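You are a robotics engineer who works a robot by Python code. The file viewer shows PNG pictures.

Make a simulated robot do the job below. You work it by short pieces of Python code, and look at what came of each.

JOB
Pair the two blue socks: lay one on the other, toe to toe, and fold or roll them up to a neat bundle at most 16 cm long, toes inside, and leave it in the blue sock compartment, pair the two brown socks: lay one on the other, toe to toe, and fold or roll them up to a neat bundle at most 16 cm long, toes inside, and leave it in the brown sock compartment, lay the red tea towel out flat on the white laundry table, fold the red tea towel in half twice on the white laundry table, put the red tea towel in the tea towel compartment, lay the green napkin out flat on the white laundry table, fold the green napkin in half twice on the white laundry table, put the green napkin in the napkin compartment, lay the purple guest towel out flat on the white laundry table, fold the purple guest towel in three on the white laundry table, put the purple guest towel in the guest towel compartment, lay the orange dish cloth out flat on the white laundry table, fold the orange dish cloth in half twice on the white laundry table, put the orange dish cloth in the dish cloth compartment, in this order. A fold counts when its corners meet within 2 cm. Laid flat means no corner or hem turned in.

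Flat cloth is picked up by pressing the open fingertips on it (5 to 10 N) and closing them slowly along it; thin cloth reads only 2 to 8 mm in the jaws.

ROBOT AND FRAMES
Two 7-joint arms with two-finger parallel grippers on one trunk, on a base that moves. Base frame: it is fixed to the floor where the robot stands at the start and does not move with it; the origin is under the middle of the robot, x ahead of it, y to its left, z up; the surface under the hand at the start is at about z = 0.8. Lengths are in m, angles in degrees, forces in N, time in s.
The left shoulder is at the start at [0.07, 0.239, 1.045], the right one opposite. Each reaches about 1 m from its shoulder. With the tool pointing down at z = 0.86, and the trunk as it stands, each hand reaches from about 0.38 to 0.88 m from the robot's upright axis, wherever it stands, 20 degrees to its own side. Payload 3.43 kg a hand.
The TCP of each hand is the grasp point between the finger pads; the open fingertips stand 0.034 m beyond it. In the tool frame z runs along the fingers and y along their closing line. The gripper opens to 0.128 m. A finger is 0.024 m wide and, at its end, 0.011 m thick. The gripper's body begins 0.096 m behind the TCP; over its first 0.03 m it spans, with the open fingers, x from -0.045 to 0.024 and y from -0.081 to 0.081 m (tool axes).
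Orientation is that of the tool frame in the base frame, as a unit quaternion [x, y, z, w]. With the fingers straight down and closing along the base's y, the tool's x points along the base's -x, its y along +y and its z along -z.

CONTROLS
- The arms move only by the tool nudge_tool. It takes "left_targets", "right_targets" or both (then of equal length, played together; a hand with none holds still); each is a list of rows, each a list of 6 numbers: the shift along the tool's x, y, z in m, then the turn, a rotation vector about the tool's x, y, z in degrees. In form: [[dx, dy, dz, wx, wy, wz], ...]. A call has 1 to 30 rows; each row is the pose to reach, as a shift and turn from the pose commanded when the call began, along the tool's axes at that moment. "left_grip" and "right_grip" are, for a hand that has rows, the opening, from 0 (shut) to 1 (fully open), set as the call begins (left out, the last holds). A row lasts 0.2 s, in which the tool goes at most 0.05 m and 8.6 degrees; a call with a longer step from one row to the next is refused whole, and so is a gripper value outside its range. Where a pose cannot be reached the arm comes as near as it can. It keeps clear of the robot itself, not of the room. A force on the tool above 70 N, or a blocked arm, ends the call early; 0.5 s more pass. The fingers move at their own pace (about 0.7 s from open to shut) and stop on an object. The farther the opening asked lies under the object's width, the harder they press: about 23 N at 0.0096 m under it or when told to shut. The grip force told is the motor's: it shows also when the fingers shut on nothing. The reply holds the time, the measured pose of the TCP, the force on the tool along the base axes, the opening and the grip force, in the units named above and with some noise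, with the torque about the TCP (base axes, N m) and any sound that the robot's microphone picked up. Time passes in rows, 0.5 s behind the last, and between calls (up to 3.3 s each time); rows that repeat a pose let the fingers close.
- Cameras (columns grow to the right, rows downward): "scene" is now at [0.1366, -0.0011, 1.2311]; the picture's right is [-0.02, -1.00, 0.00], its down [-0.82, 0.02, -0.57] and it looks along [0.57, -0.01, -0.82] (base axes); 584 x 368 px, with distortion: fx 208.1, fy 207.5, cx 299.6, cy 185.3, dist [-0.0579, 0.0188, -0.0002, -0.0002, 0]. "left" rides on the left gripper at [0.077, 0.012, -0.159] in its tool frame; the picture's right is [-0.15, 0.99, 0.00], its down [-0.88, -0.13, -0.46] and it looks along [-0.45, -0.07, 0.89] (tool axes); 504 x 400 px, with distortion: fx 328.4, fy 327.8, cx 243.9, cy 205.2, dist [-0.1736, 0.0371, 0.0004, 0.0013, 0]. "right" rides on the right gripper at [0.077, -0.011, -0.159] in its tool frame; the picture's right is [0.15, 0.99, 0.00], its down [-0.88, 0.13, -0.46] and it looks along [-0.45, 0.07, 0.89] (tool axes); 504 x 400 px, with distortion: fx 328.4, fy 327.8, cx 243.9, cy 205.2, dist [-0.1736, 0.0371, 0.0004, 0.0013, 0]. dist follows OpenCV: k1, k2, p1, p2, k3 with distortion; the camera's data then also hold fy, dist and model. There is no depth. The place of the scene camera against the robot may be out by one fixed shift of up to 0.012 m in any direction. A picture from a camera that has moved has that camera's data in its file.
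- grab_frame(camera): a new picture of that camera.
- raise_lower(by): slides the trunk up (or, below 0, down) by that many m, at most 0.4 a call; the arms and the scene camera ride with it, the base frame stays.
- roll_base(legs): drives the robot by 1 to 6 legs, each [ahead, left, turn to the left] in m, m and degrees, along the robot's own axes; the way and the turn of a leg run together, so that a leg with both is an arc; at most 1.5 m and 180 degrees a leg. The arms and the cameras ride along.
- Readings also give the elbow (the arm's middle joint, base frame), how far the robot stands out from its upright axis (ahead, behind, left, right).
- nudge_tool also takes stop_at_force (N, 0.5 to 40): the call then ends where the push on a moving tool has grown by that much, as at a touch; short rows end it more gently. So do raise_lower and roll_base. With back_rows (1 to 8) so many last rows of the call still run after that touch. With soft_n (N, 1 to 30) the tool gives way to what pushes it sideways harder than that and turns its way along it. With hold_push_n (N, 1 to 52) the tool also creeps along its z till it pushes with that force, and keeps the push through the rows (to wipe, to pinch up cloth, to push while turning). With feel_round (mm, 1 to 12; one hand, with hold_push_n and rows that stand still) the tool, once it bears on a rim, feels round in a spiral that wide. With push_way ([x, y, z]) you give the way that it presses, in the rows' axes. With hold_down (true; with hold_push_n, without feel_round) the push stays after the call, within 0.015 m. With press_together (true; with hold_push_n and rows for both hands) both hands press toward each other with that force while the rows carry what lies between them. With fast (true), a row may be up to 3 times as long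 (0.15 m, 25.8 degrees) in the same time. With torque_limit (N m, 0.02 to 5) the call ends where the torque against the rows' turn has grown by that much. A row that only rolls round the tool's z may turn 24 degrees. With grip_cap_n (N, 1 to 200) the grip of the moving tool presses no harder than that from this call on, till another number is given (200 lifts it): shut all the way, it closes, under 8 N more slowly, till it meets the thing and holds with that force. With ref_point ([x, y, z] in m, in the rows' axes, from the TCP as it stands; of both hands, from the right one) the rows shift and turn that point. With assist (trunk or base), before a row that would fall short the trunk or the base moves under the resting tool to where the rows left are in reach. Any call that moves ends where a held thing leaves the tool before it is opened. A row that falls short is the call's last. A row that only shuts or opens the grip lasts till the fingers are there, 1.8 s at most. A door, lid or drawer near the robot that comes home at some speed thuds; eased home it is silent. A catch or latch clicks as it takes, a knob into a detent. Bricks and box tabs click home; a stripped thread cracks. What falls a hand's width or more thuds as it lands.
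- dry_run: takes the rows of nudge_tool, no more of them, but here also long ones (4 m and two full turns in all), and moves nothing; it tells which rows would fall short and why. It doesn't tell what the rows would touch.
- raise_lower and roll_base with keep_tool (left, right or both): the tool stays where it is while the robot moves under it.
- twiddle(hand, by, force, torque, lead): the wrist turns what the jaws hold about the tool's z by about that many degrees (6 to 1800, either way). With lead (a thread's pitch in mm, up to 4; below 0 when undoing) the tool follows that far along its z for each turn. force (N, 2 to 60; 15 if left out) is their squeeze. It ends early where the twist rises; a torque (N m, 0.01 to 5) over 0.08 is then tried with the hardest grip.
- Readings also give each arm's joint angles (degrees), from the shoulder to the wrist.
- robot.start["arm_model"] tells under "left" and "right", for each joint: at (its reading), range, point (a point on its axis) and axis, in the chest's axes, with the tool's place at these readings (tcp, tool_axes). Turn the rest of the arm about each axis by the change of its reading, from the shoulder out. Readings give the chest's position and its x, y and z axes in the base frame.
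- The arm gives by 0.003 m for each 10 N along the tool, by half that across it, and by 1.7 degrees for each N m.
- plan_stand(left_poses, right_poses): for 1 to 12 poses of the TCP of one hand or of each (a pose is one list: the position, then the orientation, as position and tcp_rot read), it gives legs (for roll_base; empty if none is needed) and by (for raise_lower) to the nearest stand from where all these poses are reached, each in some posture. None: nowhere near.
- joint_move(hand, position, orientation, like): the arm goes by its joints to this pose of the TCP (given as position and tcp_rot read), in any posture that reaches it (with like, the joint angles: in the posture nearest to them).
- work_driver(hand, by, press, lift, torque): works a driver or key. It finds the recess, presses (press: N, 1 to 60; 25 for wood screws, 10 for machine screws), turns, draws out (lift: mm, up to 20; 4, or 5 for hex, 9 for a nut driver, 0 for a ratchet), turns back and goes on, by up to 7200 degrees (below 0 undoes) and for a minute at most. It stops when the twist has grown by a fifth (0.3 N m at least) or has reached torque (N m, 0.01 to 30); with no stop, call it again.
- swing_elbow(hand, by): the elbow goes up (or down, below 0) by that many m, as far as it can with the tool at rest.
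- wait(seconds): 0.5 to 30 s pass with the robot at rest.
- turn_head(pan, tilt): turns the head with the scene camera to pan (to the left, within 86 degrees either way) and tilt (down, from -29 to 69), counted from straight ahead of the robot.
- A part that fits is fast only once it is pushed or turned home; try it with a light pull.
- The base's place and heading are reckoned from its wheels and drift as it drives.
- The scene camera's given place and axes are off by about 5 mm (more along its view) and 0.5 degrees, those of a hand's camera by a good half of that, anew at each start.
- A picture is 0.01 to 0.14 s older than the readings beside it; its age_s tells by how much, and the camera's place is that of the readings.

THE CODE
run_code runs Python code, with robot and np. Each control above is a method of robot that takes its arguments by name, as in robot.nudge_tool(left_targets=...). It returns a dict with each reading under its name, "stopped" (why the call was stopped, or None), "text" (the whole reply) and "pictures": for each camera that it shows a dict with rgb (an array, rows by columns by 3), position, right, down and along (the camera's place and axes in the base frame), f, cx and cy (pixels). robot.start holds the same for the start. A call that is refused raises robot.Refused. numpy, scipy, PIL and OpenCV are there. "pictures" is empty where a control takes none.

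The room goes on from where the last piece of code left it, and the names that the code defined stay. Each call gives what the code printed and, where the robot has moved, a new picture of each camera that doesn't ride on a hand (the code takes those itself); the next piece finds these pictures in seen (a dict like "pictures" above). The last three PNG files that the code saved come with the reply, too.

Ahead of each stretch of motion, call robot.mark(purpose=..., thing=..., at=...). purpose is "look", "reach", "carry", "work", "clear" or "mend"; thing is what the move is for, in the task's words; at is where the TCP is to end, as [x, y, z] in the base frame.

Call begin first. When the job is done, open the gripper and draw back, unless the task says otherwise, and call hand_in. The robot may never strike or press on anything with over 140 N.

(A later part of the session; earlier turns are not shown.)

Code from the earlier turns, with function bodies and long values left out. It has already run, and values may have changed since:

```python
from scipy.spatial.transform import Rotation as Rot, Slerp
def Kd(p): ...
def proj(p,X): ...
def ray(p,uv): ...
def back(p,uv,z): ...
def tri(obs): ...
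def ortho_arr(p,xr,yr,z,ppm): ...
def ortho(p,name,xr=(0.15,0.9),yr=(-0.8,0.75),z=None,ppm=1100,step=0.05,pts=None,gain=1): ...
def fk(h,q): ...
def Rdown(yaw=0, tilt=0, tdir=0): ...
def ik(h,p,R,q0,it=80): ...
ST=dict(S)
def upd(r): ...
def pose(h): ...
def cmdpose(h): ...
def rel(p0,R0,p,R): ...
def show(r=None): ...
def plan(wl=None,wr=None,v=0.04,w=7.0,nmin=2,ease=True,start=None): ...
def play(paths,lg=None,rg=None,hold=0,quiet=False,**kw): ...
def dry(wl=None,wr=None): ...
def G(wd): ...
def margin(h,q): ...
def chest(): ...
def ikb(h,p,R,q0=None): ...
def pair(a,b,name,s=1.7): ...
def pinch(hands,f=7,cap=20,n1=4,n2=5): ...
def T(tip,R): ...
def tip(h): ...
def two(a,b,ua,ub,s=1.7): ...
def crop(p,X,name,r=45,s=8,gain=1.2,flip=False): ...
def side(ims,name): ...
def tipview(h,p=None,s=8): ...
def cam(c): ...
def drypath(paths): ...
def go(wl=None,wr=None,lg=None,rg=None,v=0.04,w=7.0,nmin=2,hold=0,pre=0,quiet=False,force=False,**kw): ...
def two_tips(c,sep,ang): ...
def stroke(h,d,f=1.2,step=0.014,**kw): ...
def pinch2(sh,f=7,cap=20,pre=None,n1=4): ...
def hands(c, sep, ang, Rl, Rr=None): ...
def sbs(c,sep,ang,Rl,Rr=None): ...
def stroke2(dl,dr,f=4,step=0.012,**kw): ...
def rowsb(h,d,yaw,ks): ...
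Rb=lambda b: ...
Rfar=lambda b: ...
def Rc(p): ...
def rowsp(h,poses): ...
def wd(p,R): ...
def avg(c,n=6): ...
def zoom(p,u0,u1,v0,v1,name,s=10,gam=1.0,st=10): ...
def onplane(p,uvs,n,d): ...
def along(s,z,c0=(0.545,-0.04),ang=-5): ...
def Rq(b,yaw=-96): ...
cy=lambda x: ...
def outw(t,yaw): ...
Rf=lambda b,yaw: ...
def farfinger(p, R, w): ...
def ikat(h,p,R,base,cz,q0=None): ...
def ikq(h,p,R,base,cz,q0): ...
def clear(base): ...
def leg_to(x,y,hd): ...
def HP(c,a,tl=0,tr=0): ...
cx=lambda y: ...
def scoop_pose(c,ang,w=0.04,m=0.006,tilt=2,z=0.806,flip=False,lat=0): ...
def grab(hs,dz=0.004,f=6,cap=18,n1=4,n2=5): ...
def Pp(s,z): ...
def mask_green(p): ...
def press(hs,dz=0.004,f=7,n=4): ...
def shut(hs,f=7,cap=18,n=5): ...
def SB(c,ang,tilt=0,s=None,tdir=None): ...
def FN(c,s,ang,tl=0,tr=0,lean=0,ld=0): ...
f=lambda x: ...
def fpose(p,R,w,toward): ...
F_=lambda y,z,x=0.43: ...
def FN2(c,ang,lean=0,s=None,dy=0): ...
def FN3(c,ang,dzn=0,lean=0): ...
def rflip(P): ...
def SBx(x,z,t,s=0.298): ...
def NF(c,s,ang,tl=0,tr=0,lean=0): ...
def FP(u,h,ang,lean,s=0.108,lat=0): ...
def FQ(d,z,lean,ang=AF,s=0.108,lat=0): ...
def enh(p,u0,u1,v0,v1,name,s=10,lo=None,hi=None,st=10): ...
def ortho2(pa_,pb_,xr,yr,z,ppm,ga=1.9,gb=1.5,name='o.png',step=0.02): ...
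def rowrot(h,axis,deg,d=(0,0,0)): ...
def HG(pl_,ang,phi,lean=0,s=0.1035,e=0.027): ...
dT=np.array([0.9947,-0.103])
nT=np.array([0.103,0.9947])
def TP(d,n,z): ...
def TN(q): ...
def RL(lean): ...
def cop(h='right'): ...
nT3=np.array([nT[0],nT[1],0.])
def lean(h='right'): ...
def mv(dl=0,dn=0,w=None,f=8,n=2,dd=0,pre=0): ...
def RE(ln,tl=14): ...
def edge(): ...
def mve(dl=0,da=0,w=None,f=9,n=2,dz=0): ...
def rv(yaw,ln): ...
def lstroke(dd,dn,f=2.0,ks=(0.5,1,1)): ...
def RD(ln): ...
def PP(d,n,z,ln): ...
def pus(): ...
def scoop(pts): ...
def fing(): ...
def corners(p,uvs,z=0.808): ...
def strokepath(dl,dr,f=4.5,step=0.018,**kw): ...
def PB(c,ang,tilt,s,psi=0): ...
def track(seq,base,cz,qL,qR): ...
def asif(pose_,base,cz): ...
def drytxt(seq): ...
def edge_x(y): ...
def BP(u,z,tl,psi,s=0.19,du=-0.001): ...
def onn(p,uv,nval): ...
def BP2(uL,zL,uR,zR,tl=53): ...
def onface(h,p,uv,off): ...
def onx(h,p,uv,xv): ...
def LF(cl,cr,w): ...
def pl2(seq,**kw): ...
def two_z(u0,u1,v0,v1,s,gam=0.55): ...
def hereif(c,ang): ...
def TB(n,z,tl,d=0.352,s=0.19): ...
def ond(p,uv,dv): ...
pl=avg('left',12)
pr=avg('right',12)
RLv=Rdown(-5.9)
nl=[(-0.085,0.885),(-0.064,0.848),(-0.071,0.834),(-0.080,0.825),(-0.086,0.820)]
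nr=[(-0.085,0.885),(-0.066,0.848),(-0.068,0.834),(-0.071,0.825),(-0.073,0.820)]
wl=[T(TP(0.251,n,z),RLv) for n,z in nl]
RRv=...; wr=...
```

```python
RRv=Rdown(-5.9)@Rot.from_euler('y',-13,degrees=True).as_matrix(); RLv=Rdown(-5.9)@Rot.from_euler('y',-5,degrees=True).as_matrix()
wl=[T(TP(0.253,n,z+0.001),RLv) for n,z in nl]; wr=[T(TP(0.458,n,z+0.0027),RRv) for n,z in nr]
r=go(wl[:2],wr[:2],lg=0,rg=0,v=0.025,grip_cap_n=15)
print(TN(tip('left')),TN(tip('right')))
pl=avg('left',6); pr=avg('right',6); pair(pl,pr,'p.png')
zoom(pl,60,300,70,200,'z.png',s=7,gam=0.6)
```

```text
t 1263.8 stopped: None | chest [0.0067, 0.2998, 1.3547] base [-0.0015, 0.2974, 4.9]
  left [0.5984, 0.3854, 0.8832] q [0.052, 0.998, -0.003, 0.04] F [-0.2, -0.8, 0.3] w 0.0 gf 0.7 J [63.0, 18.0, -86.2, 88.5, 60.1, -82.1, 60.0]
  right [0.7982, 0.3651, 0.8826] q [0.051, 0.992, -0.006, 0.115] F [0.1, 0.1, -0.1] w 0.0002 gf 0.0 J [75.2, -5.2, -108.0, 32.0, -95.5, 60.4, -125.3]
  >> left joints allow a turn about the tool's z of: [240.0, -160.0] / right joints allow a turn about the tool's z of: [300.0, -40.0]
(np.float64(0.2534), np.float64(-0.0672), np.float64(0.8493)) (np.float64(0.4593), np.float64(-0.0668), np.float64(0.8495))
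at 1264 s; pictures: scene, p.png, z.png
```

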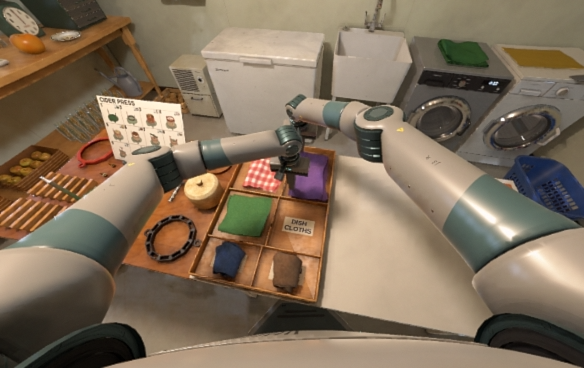

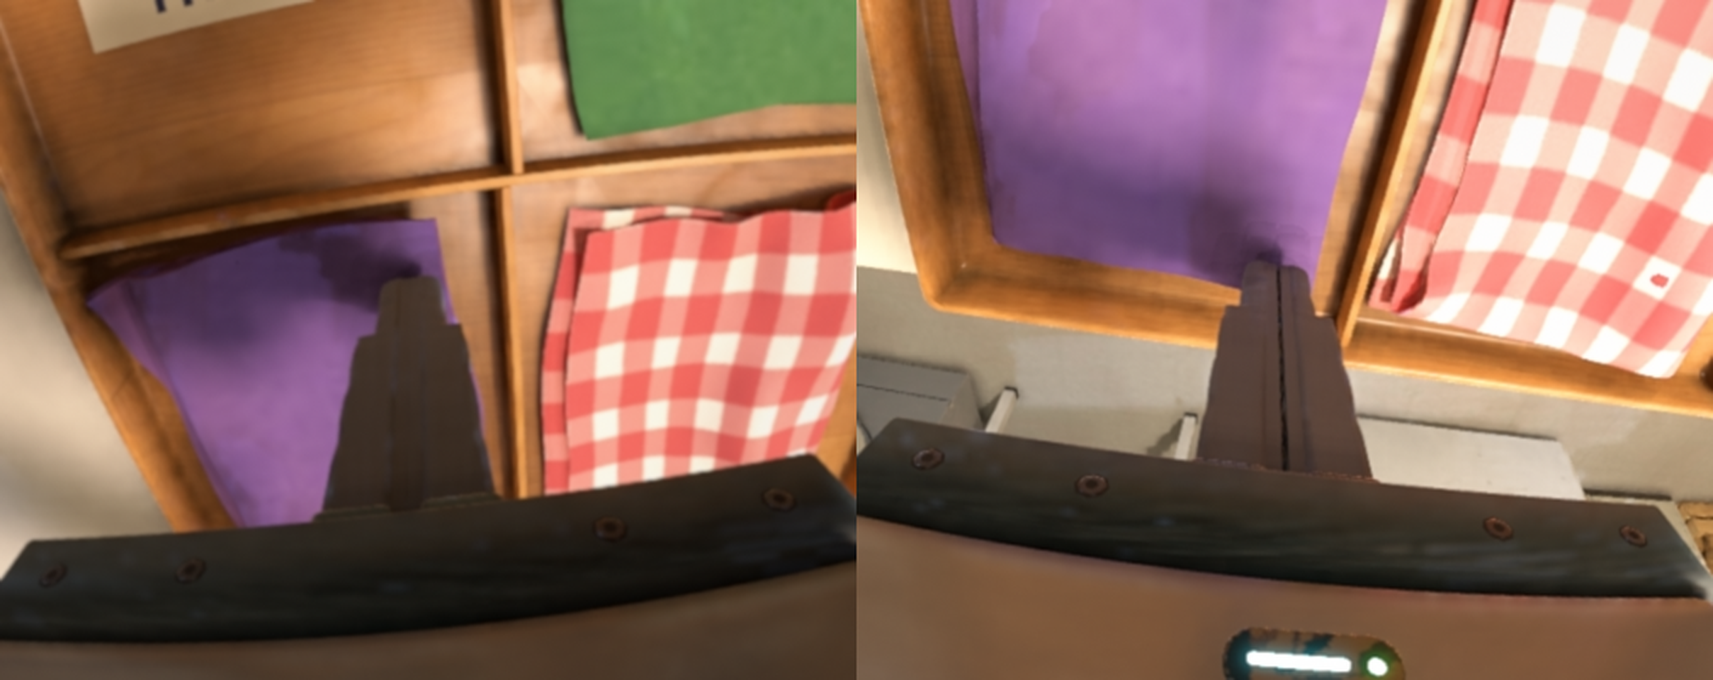

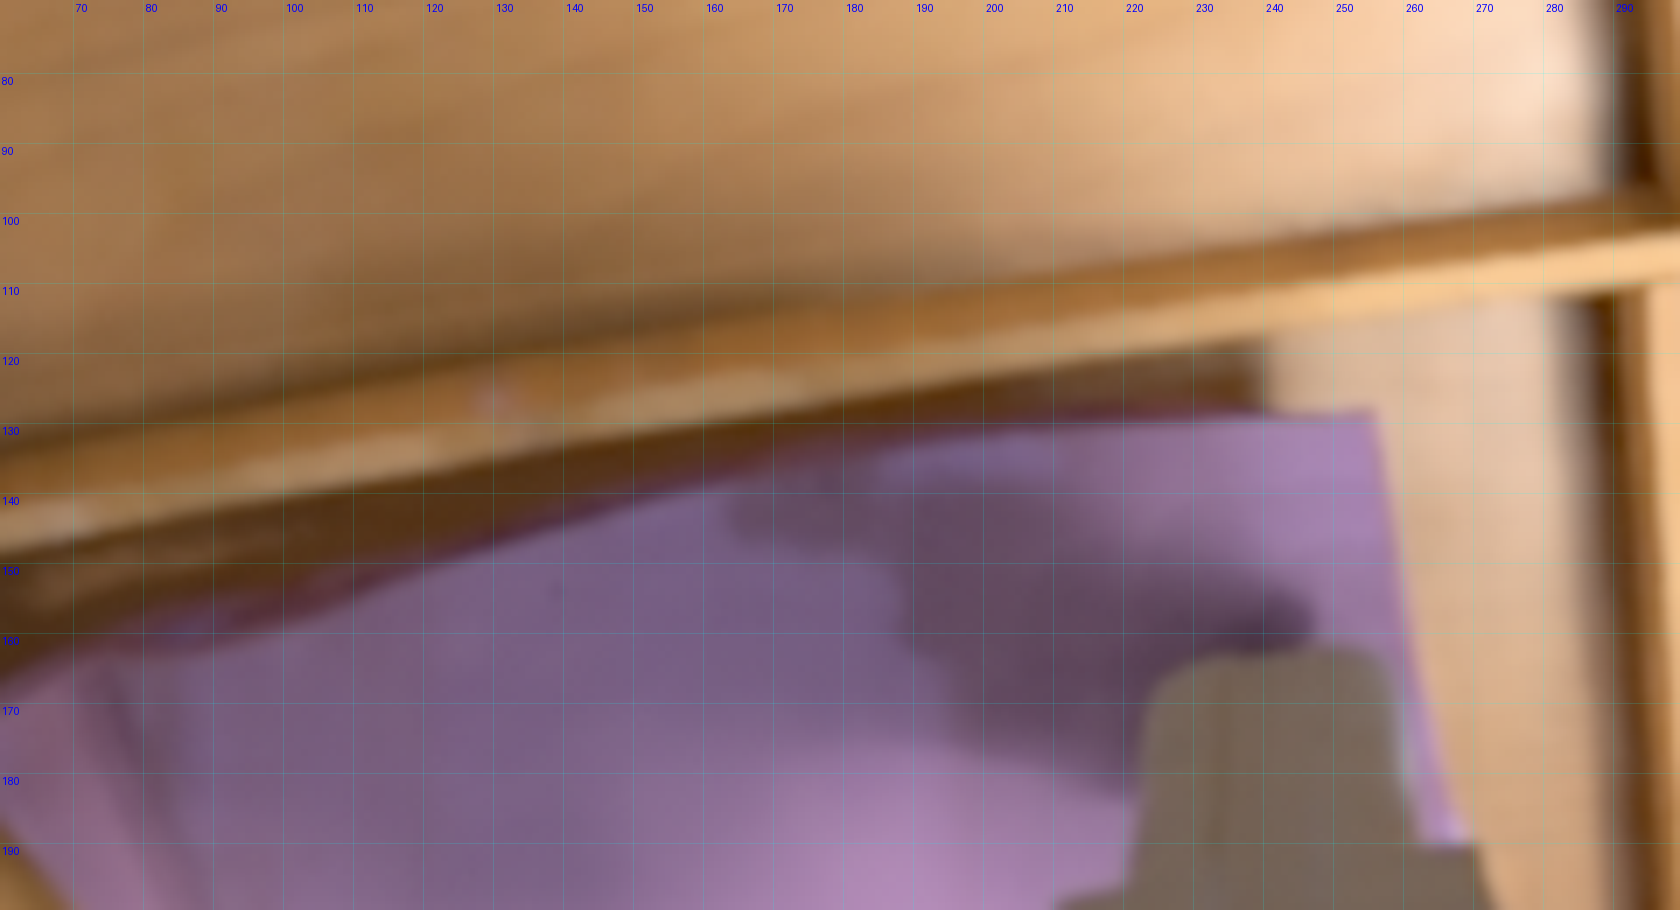

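```python
pa={'left':[T(TP(0.253,n,z),RLv) for n,z in [(-0.069,0.841),(-0.072,0.835),(-0.077,0.830),(-0.082,0.825),(-0.086,0.821)]],
    'right':[T(TP(0.458,n,z),RRv) for n,z in [(-0.067,0.843),(-0.068,0.837),(-0.070,0.832),(-0.072,0.827),(-0.074,0.8225)]]}
r=play(pa,hold=1)
print(TN(tip('left')),TN(tip('right')))
pl=avg('left',8); pr=avg('right',6); pair(pl,pr,'p.png')
zoom(pl,40,300,100,230,'z.png',s=6,gam=0.5)
```

```text
t 1265.9 stopped: None | chest [0.0065, 0.3001, 1.3547] base [-0.0015, 0.2974, 4.9]
  left [0.596, 0.368, 0.8545] q [0.052, 0.998, -0.003, 0.045] F [0.8, -0.6, 0.7] w 0.0 gf 1.1 J [60.8, 15.3, -87.1, 85.2, 57.5, -80.2, 60.3]
  right [0.7958, 0.3588, 0.8549] q [0.052, 0.993, -0.006, 0.11] F [0.1, 0.1, 0.8] w 0.0002 gf 0.1 J [72.2, -7.1, -107.5, 25.9, -94.9, 59.0, -129.3]
  >> left joints allow a turn about the tool's z of: [240.0, -160.0] / right joints allow a turn about the tool's z of: [300.0, -40.0]
(np.float64(0.2531), np.float64(-0.0847), np.float64(0.8206)) (np.float64(0.4572), np.float64(-0.0733), np.float64(0.8217))
at 1266 s; pictures: scene, p.png, z.png
```

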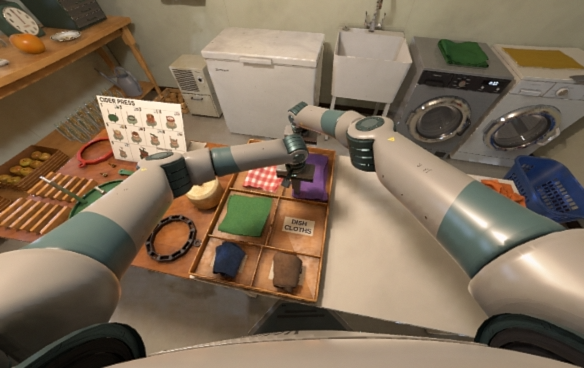

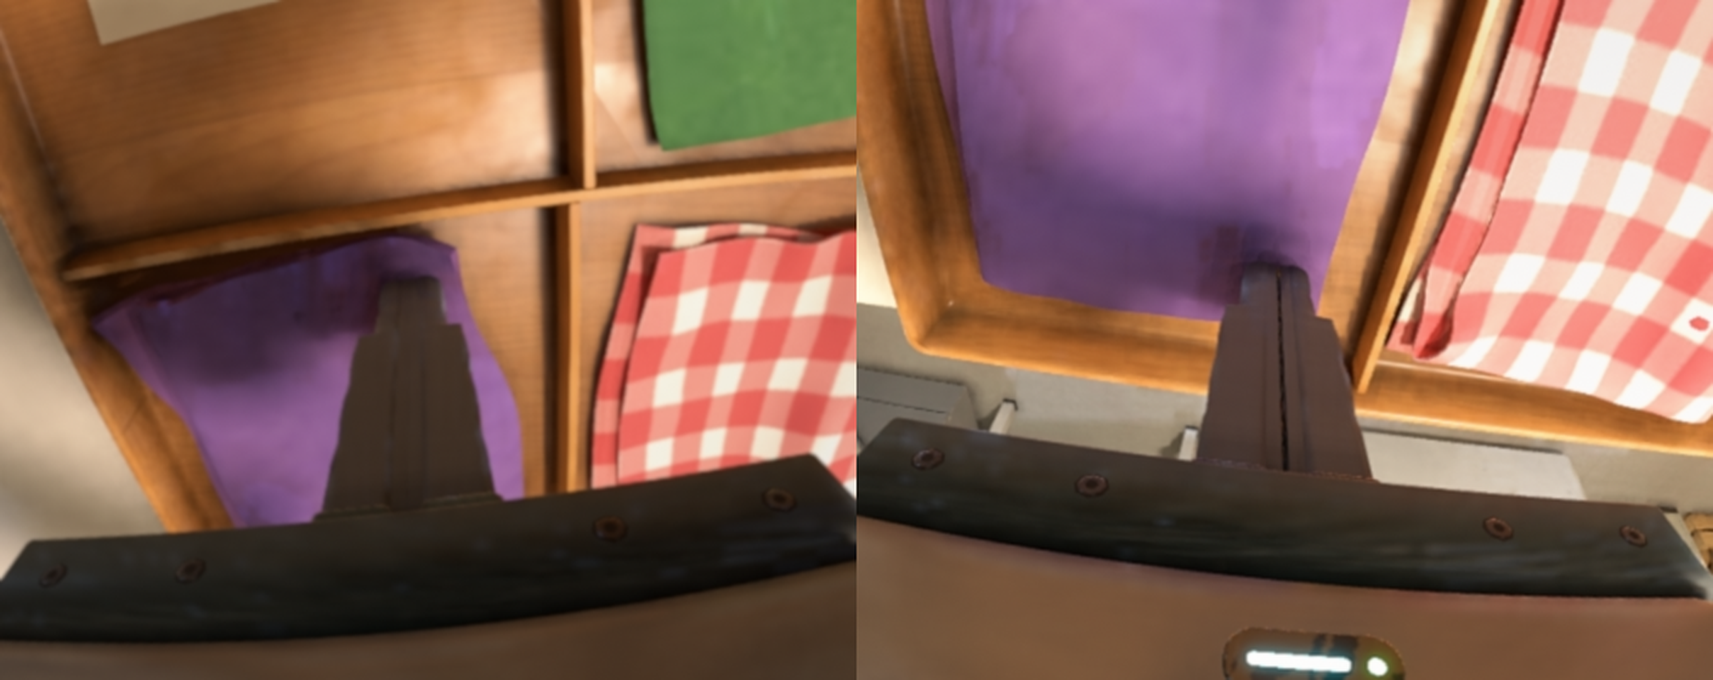

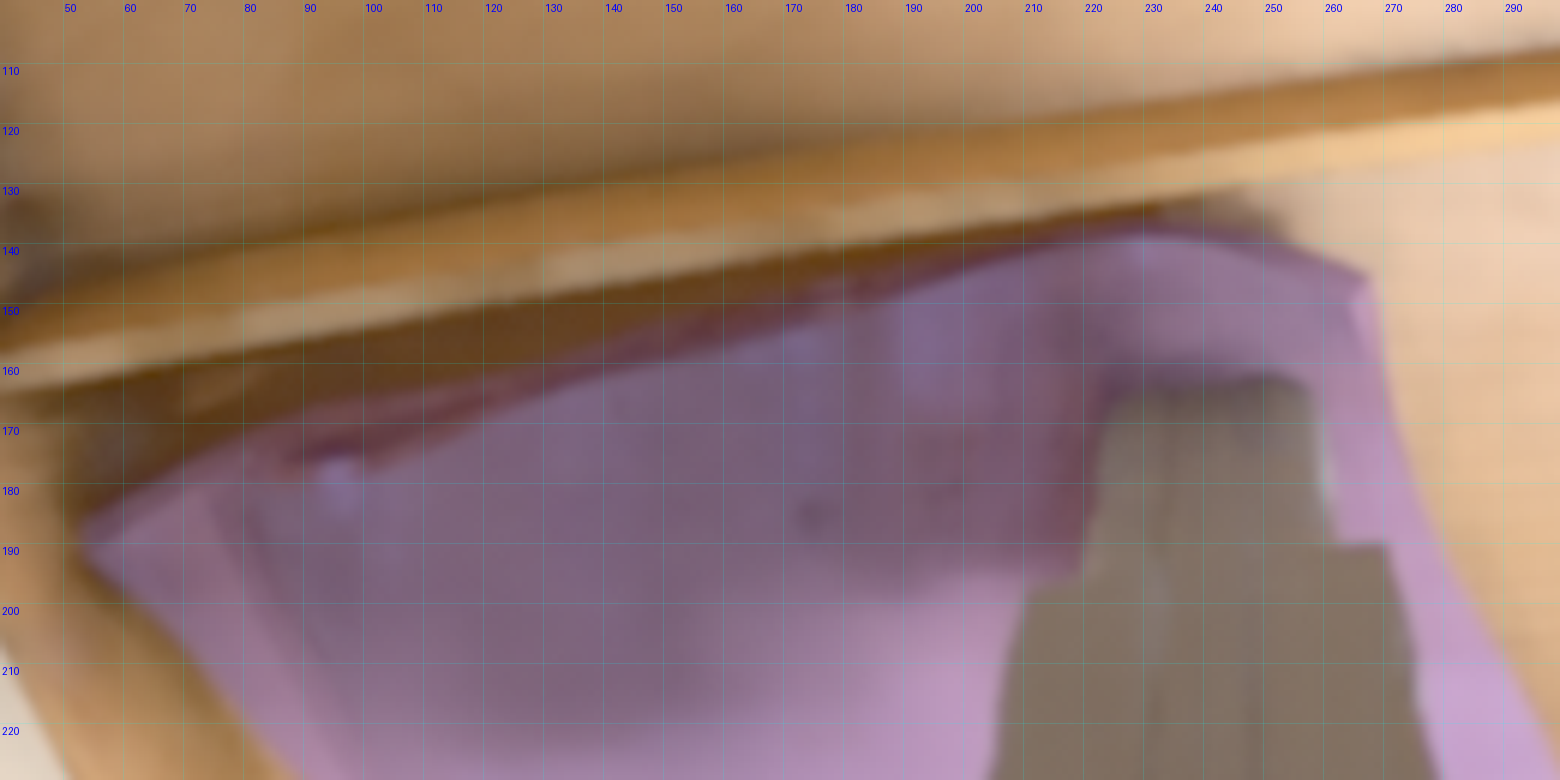

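```python
for z in (0.812,0.82,0.83): print(z,[TN(x) for x in back(pl,[(53,188),(76,182),(255,140),(267,146)],z)])
for z in (0.812,0.82): print(z,[TN(x) for x in back(pr,[(74,166),(271,186)],z)])
print(TN(pl['position']))
```

```text
0.812 [(np.float64(0.2437), np.float64(-0.2198), np.float64(0.812)), (np.float64(0.2422), np.float64(-0.2001), np.float64(0.812)), (np.float64(0.2326), np.float64(-0.074), np.float64(0.812)), (np.float64(0.2376), np.float64(-0.067), np.float64(0.812))]
0.82 [(np.float64(0.2403), np.float64(-0.2137), np.float64(0.82)), (np.float64(0.2388), np.float64(-0.1949), np.float64(0.82)), (np.float64(0.2296), np.float64(-0.0739), np.float64(0.82)), (np.float64(0.2344), np.float64(-0.0673), np.float64(0.82))]
0.83 [(np.float64(0.236), np.float64(-0.2062), np.float64(0.83)), (np.float64(0.2346), np.float64(-0.1884), np.float64(0.83)), (np.float64(0.2259), np.float64(-0.0739), np.float64(0.83)), (np.float64(0.2305), np.float64(-0.0676), np.float64(0.83))]
0.812 [(np.float64(0.4769), np.float64(-0.1932), np.float64(0.812)), (np.float64(0.472), np.float64(-0.0531), np.float64(0.812))]
0.82 [(np.float64(0.4709), np.float64(-0.1884), np.float64(0.82)), (np.float64(0.4662), np.float64(-0.0545), np.float64(0.82))]
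(np.float64(0.1601), np.float64(-0.0735), np.float64(1.0067))
at 1266 s; pictures: none, as the robot has not moved
```

```python
r=robot.nudge_tool(hold_push_n=5,left_targets=[[0,0,0.002,0,0,0]]*4,right_targets=[[0,0,0.002,0,0,0]]*4); upd(r); show(r)
print(TN(tip('left')),TN(tip('right')))
robot.mark(purpose='clear',thing='purple guest towel',at=[0.59,0.33,0.98])
tl_,tr_=tip('left'),tip('right')
wl=[T(tl_+[0,0,0.025],RLv),T(TP(0.25,-0.115,0.90),RLv),T(TP(0.245,-0.135,0.93),RLv)]
wr=[T(tr_+[0,0,0.025],RRv),T(TP(0.458,-0.105,0.90),RRv),T(TP(0.46,-0.115,0.93),RRv)]
r=go(wl,wr,v=0.03)
pl=avg('left',10); pr=avg('right',10); ps=avg('scene',8); pair(pl,pr,'p.png')
ortho2(pl,pr,(0.54,0.86),(0.2,0.46),0.818,3000,1.5,1.2)
zoom(pl,120,360,60,170,'z.png',s=7,gam=0.55)
```

```text
t 1266.9 stopped: None | chest [0.0049, 0.3004, 1.354] base [-0.0015, 0.2974, 4.9]
  left [0.5962, 0.3674, 0.8515] q [0.052, 0.998, -0.003, 0.045] F [0.5, 0.1, 3.8] w 0.0 gf 0.6 J [60.6, 15.2, -87.1, 84.8, 57.3, -79.9, 60.1]
  right [0.7956, 0.3582, 0.8523] q [0.052, 0.993, -0.007, 0.109] F [-0.7, -1.5, 3.8] w 0.0002 gf 0.0 J [71.4, -8.5, -107.1, 22.5, -94.4, 58.8, -131.6]
  >> left joints allow a turn about the tool's z of: [240.0, -160.0] / right joints allow a turn about the tool's z of: [300.0, -40.0]
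(np.float64(0.2534), np.float64(-0.0853), np.float64(0.8176)) (np.float64(0.457), np.float64(-0.074), np.float64(0.8191))
t 1269.4 stopped: None | chest [0.0058, 0.2999, 1.3534] base [-0.0015, 0.2974, 4.9]
  left [0.5849, 0.3202, 0.9637] q [0.051, 0.998, -0.005, 0.042] F [-0.3, 0.7, -0.4] w 0.0 gf 1.0 J [67.6, 11.9, -82.9, 92.9, 63.6, -91.0, 67.6]
  right [0.7945, 0.3174, 0.9625] q [0.05, 0.992, -0.006, 0.114] F [-0.1, 0.7, 0.6] w 0.0002 gf 0.0 J [84.1, 6.7, -108.1, 54.4, -96.4, 64.9, -116.4]
  >> left joints allow a turn about the tool's z of: [240.0, -120.0] / right joints allow a turn about the tool's z of: [290.0, -50.0]
at 1269 s; pictures: scene, p.png, o.png, z.png
```

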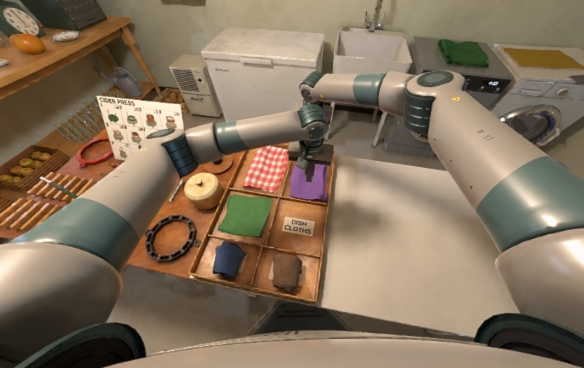

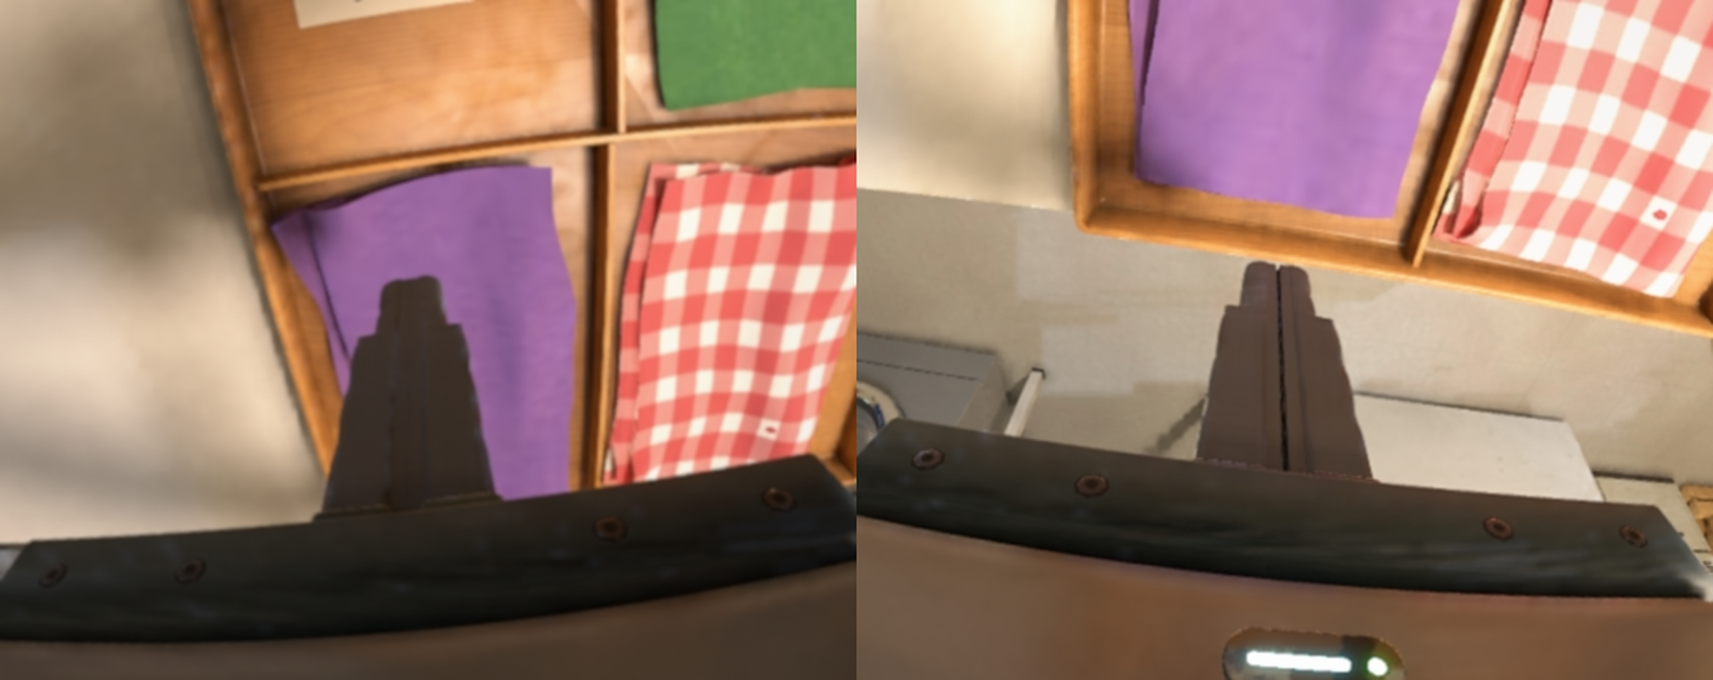

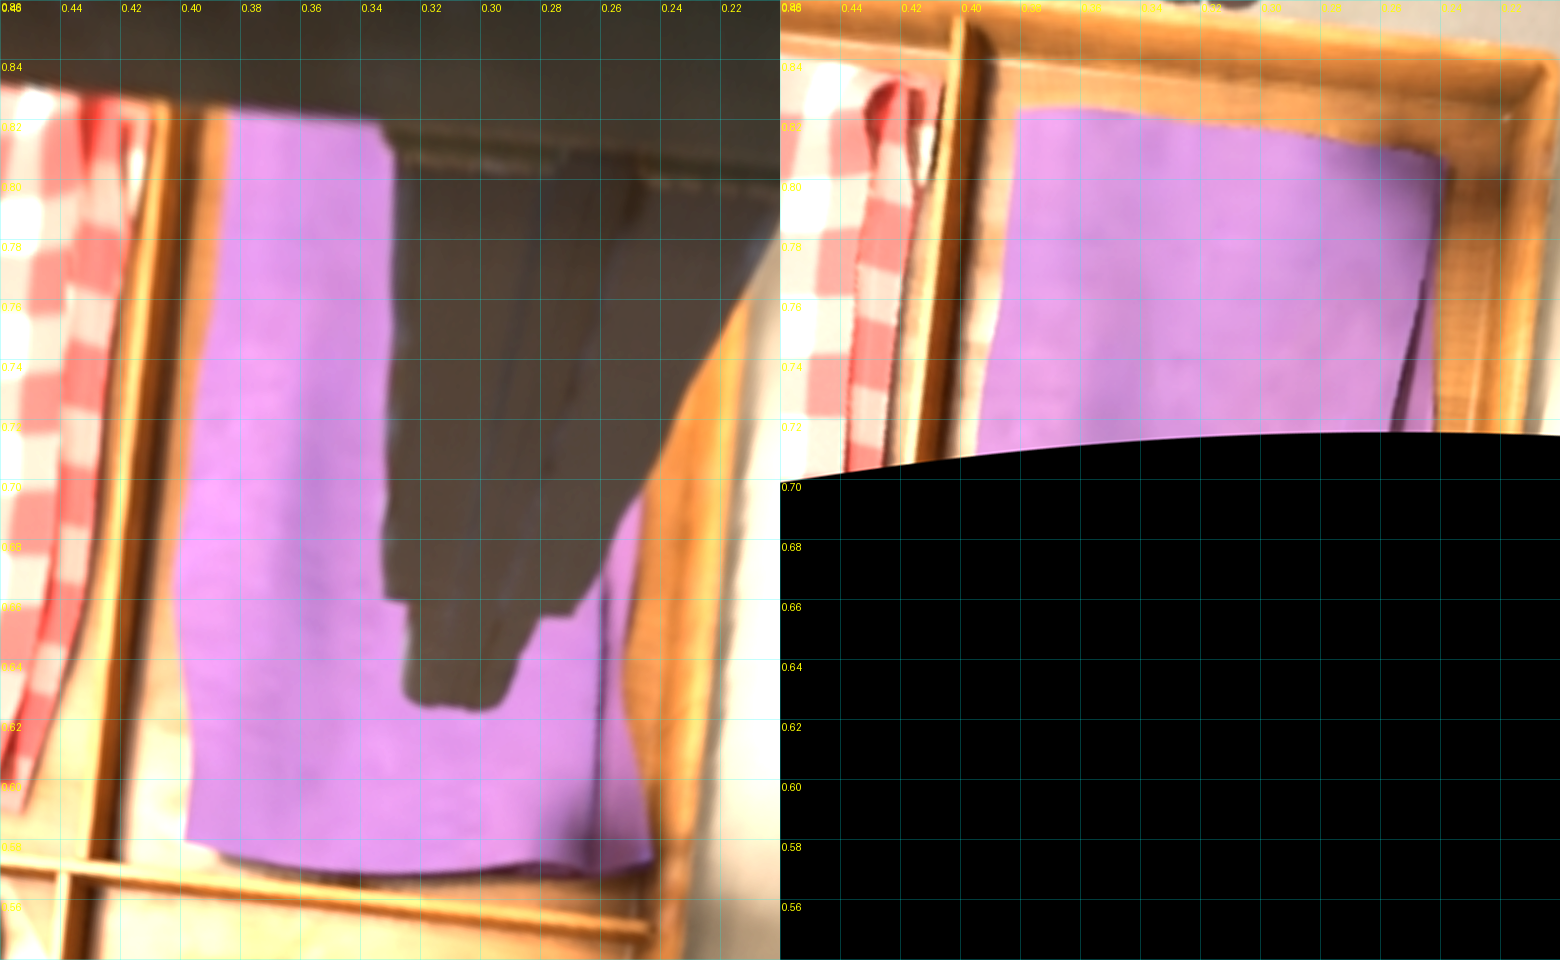

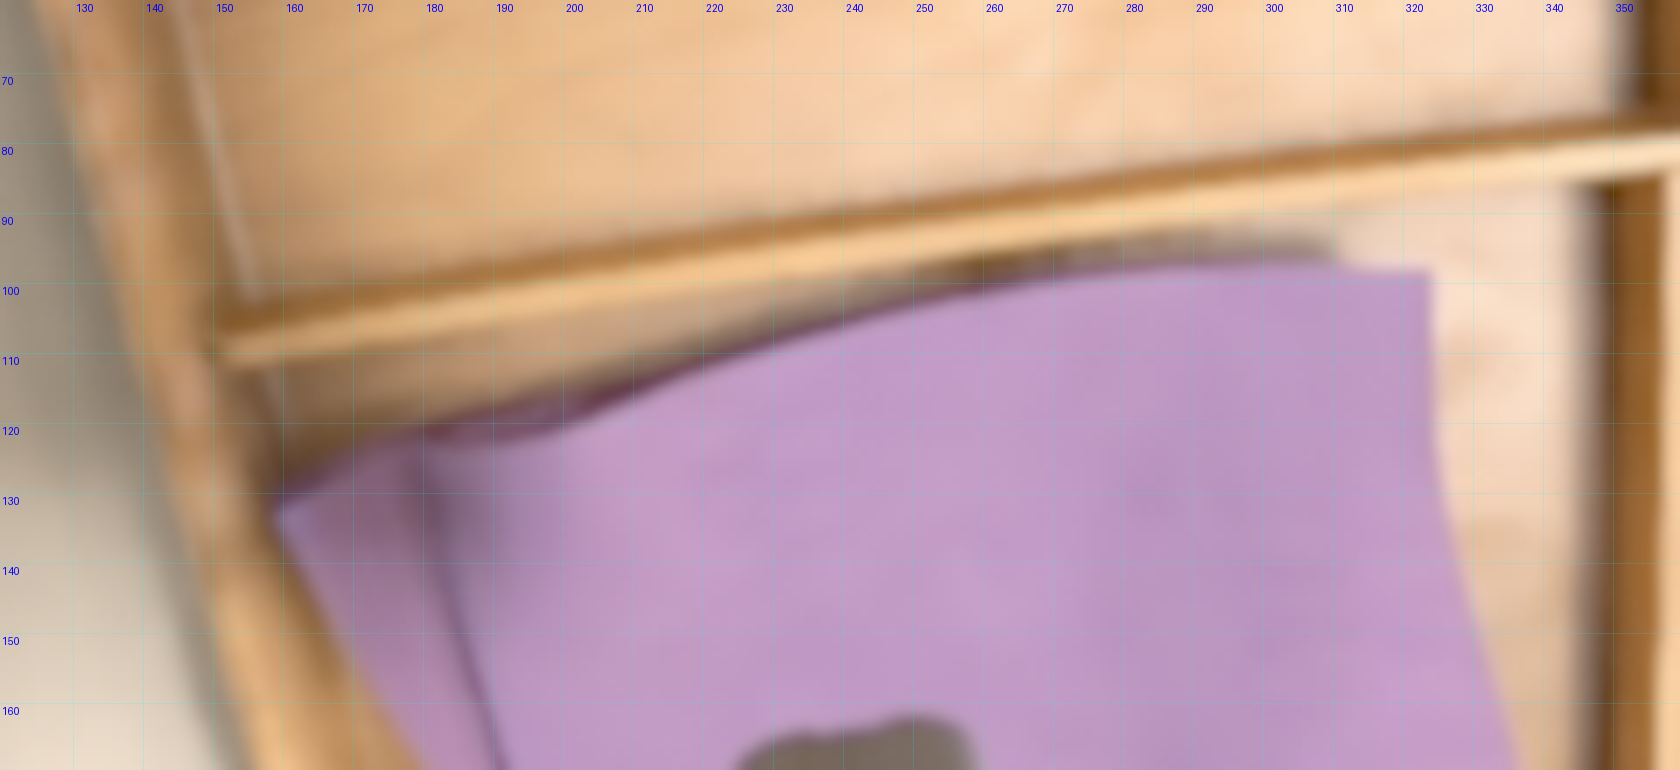

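```python
robot.mark(purpose='mend',thing='purple guest towel: even out the near end',at=[0.60,0.34,0.852])
RL0=Rdown(-5.9)
r=go([T(TP(0.255,-0.136,0.87),RL0),T(TP(0.258,-0.136,0.823),RL0)],None,lg=G(0.055),v=0.03,grip_cap_n=20,quiet=True)
r=press(['left'],0.004,4.5,4)
r=stroke('left',nT*0.021+dT*0.001,f=4.5,step=0.007)
t0=tip('left')
r=go([T(t0+[0,0,0.02],RL0),T(TP(0.25,-0.122,0.865),Rdown(-5.9,5,84.1))],None,v=0.025,quiet=True)
pl=avg('left',10); pr=avg('right',6); pair(pl,pr,'p.png')
zoom(pl,110,390,70,200,'z.png',s=6,gam=0.55)
print(TN(tip('left')))
```

```text
left [0.5971 0.3161 0.8521] F [-0.8  1.6  4. ] mean [-0.5   0.46  3.28] tq [ 0.04  0.03 -0.03] centre of pressure -0.0007 -0.0036 zaxis [ 0.0021  0.0019 -1.    ]
t 1273.1 stopped: None | chest [0.0058, 0.2988, 1.3534] base [-0.0015, 0.2973, 4.9]
  left [0.5989, 0.3349, 0.8521] q [0.053, 0.999, -0.001, 0.0] F [0.2, -1.8, 4.9] w 0.0551 gf 0.1 J [60.9, 9.5, -86.0, 76.9, 61.9, -82.4, 56.8]
  right [0.7942, 0.3171, 0.9627] q [0.05, 0.992, -0.007, 0.115] F [0.5, 0.1, -0.5] w 0.0002 gf 0.1 J [84.1, 6.7, -108.1, 54.4, -96.4, 64.9, -116.5]
  >> left joints allow a turn about the tool's z of: [230.0, -150.0]
(np.float64(0.2523), np.float64(-0.121), np.float64(0.8635))
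at 1274 s; pictures: scene, p.png, z.png
```

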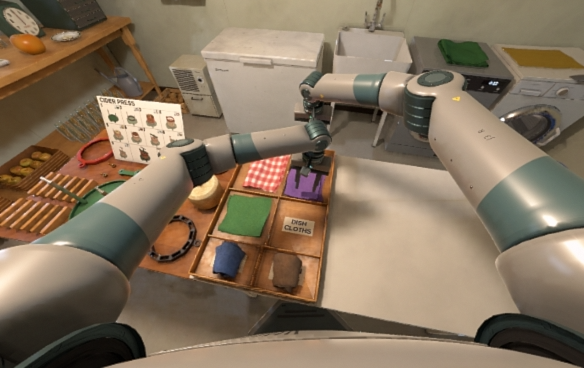

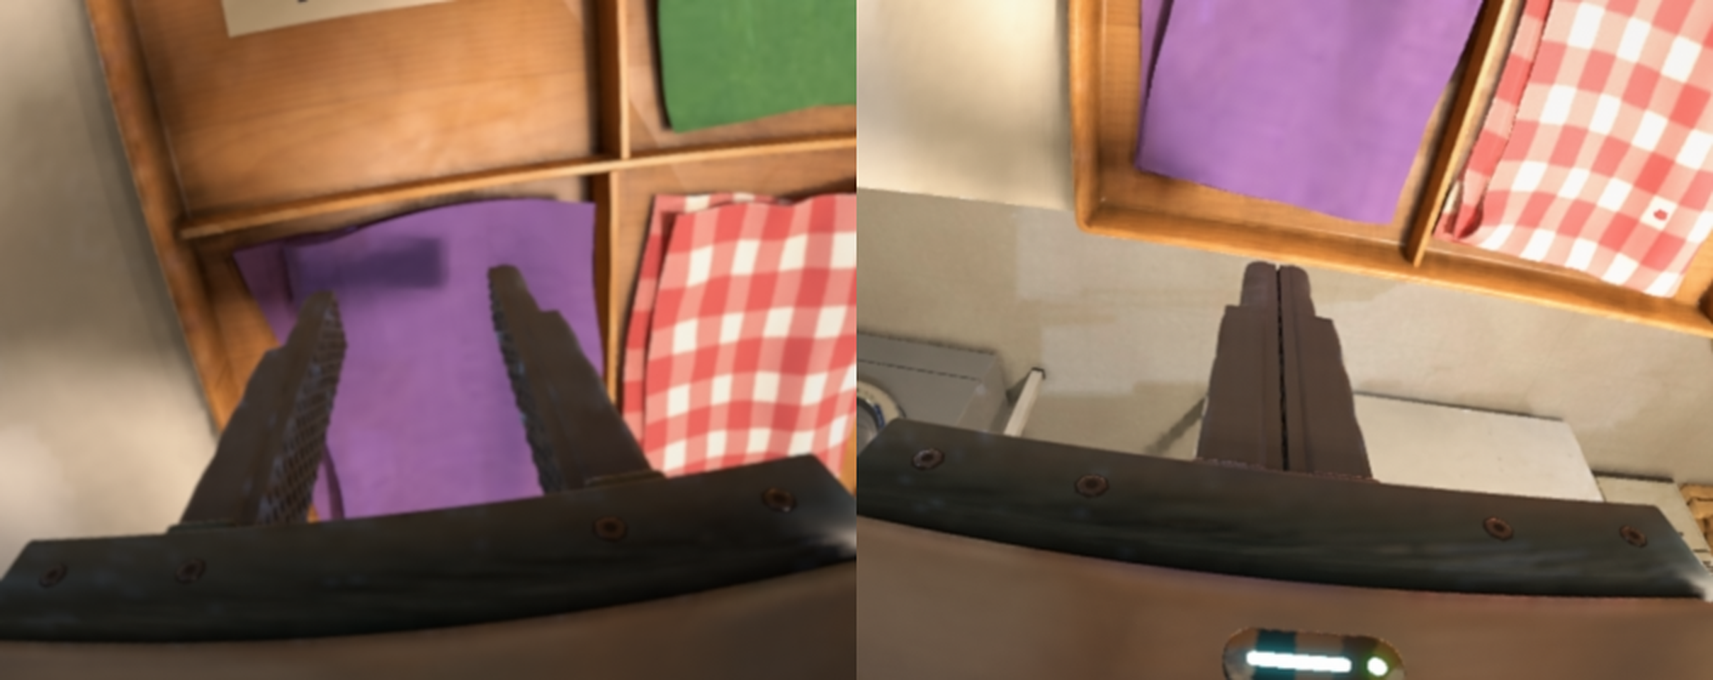

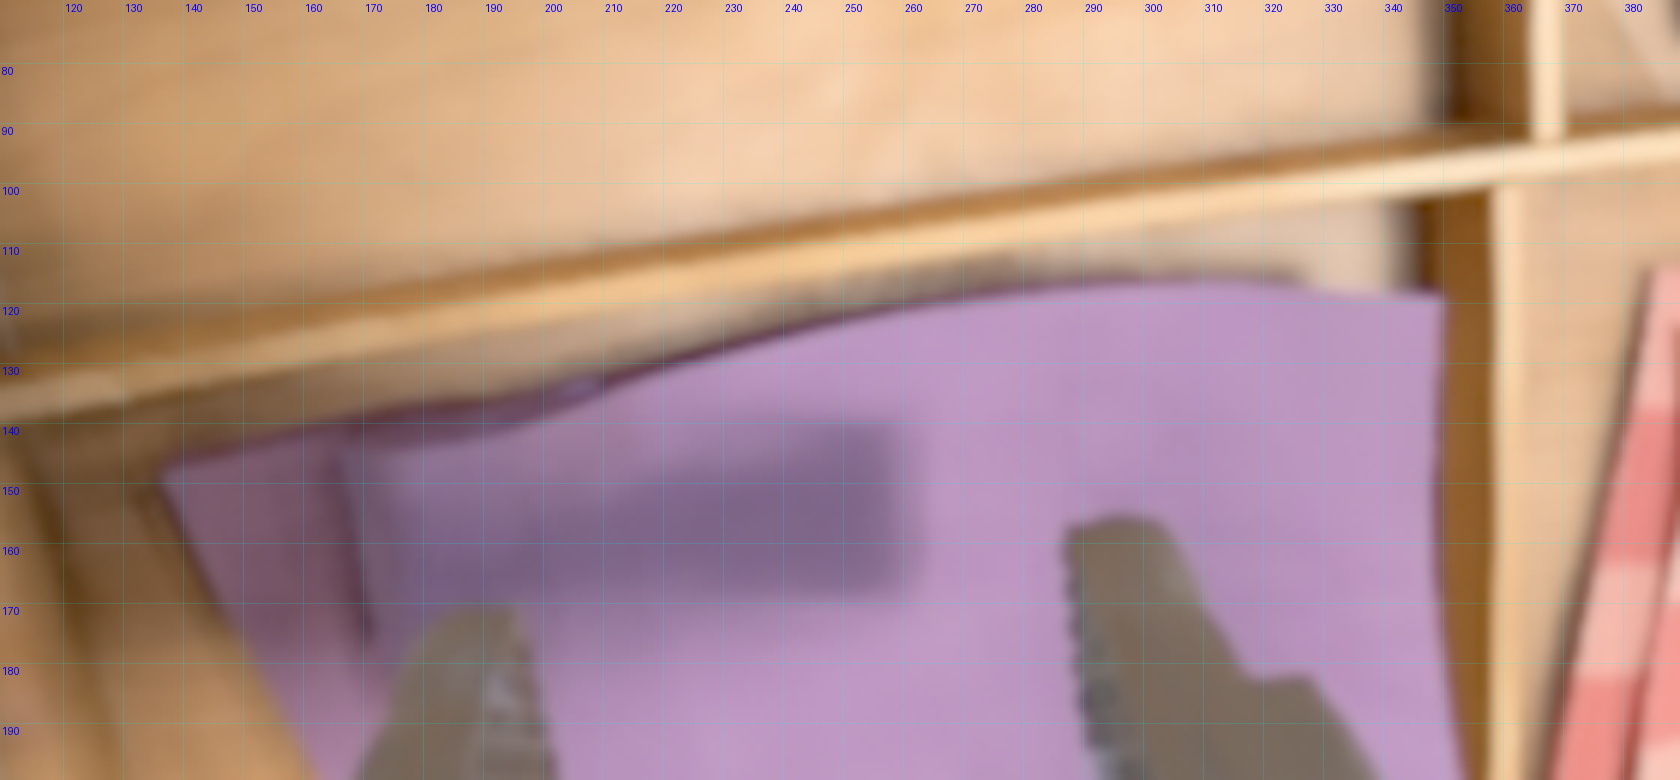

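```python
print(TN(pl['position']))
print('bottom corner, hem',[TN(x) for x in back(pl,[(136.5,147.5),(150,175),(163,198)],0.810)])
for z in (0.816,0.824): print('nose',[TN(x) for x in back(pl,[(166,144),(171,175)],z)])
print('lower crease',TN(back(pl,[(327,117)],0.812)[0]))
for z in (0.822,0.83): print('top corner',TN(back(pl,[(350.5,118.5)],z)[0]))
print('wall floor',TN(back(pl,[(124,146)],0.806)[0]),'wall top',TN(back(pl,[(108,140)],0.83)[0]),'divider',TN(back(pl,[(358,110)],0.83)[0]))
```

```text
(np.float64(0.1744), np.float64(-0.1284), np.float64(1.0573))
bottom corner, hem [(np.float64(0.2328), np.float64(-0.1964), np.float64(0.81)), (np.float64(0.2567), np.float64(-0.1919), np.float64(0.81)), (np.float64(0.2782), np.float64(-0.1866), np.float64(0.81))]
nose [(np.float64(0.2329), np.float64(-0.1723), np.float64(0.816)), (np.float64(0.2577), np.float64(-0.1743), np.float64(0.816))]
nose [(np.float64(0.231), np.float64(-0.1709), np.float64(0.824)), (np.float64(0.255), np.float64(-0.1728), np.float64(0.824))]
lower crease (np.float64(0.2334), np.float64(-0.0481), np.float64(0.812))
top corner (np.float64(0.2346), np.float64(-0.0331), np.float64(0.822))
top corner (np.float64(0.2325), np.float64(-0.0363), np.float64(0.83))
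wall floor (np.float64(0.2306), np.float64(-0.2069), np.float64(0.806)) wall top (np.float64(0.2188), np.float64(-0.2094), np.float64(0.83)) divider (np.float64(0.227), np.float64(-0.0304), np.float64(0.83))
at 1274 s; pictures: none, as the robot has not moved
```

```python
def F1(d,n,z,w,tl):
    "wall-side fingertip's inner corner at (d,n,z)"
    c=np.array(TP(d,n,z))+w/2*(nT3*np.cos(np.radians(tl))+np.array([0,0,np.sin(np.radians(tl))]))
    return T(c,Rdown(-5.9,tl,84.1))
r=go([F1(0.2455,-0.185,0.848,0.128,5.7),F1(0.2455,-0.185,0.8135,0.128,5.7)],None,lg=1.0,v=0.012,nmin=4,pre=1)
def f1(): 
    p,Rm=pose('left'); w=ST['left_width']; t=tip('left'); return TN(t-Rm[:,1]*w/2),TN(t+Rm[:,1]*w/2)
print(f1())
r=press(['left'],0.003,4,4); print(f1())
pl=avg('left',8); zoom(pl,80,420,100,240,'z.png',s=5,gam=0.55)
```

```text
t 1276.3 stopped: None | chest [0.005, 0.2993, 1.3519] base [-0.0015, 0.2974, 4.9]
  left [0.5866, 0.3275, 0.8553] q [0.055, 0.997, 0.049, -0.001] F [0.2, 0.1, 0.5] w 0.1282 gf 0.0 J [62.1, 6.9, -88.7, 77.4, 60.7, -87.3, 60.8]
  right [0.7944, 0.3172, 0.9626] q [0.05, 0.992, -0.007, 0.115] F [-0.4, -0.2, -0.2] w 0.0002 gf 0.0 J [84.3, 6.8, -108.1, 54.6, -96.4, 65.0, -116.4]
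  >> left joints allow a turn about the tool's z of: [240.0, -150.0]
((np.float64(0.2442), np.float64(-0.1864), np.float64(0.8152)), (np.float64(0.2451), np.float64(-0.0588), np.float64(0.8277)))
left [0.5862 0.3293 0.8516] F [-0.1 -1.7  3.1] mean [-0.15 -0.8   2.33] tq [ 0.03 -0.03 -0.03] centre of pressure 0.0108 0.0283 zaxis [ 0.0034  0.0979 -0.9952]
((np.float64(0.2436), np.float64(-0.1845), np.float64(0.8115)), (np.float64(0.2445), np.float64(-0.0573), np.float64(0.824)))
at 1277 s; pictures: scene, z.png
```

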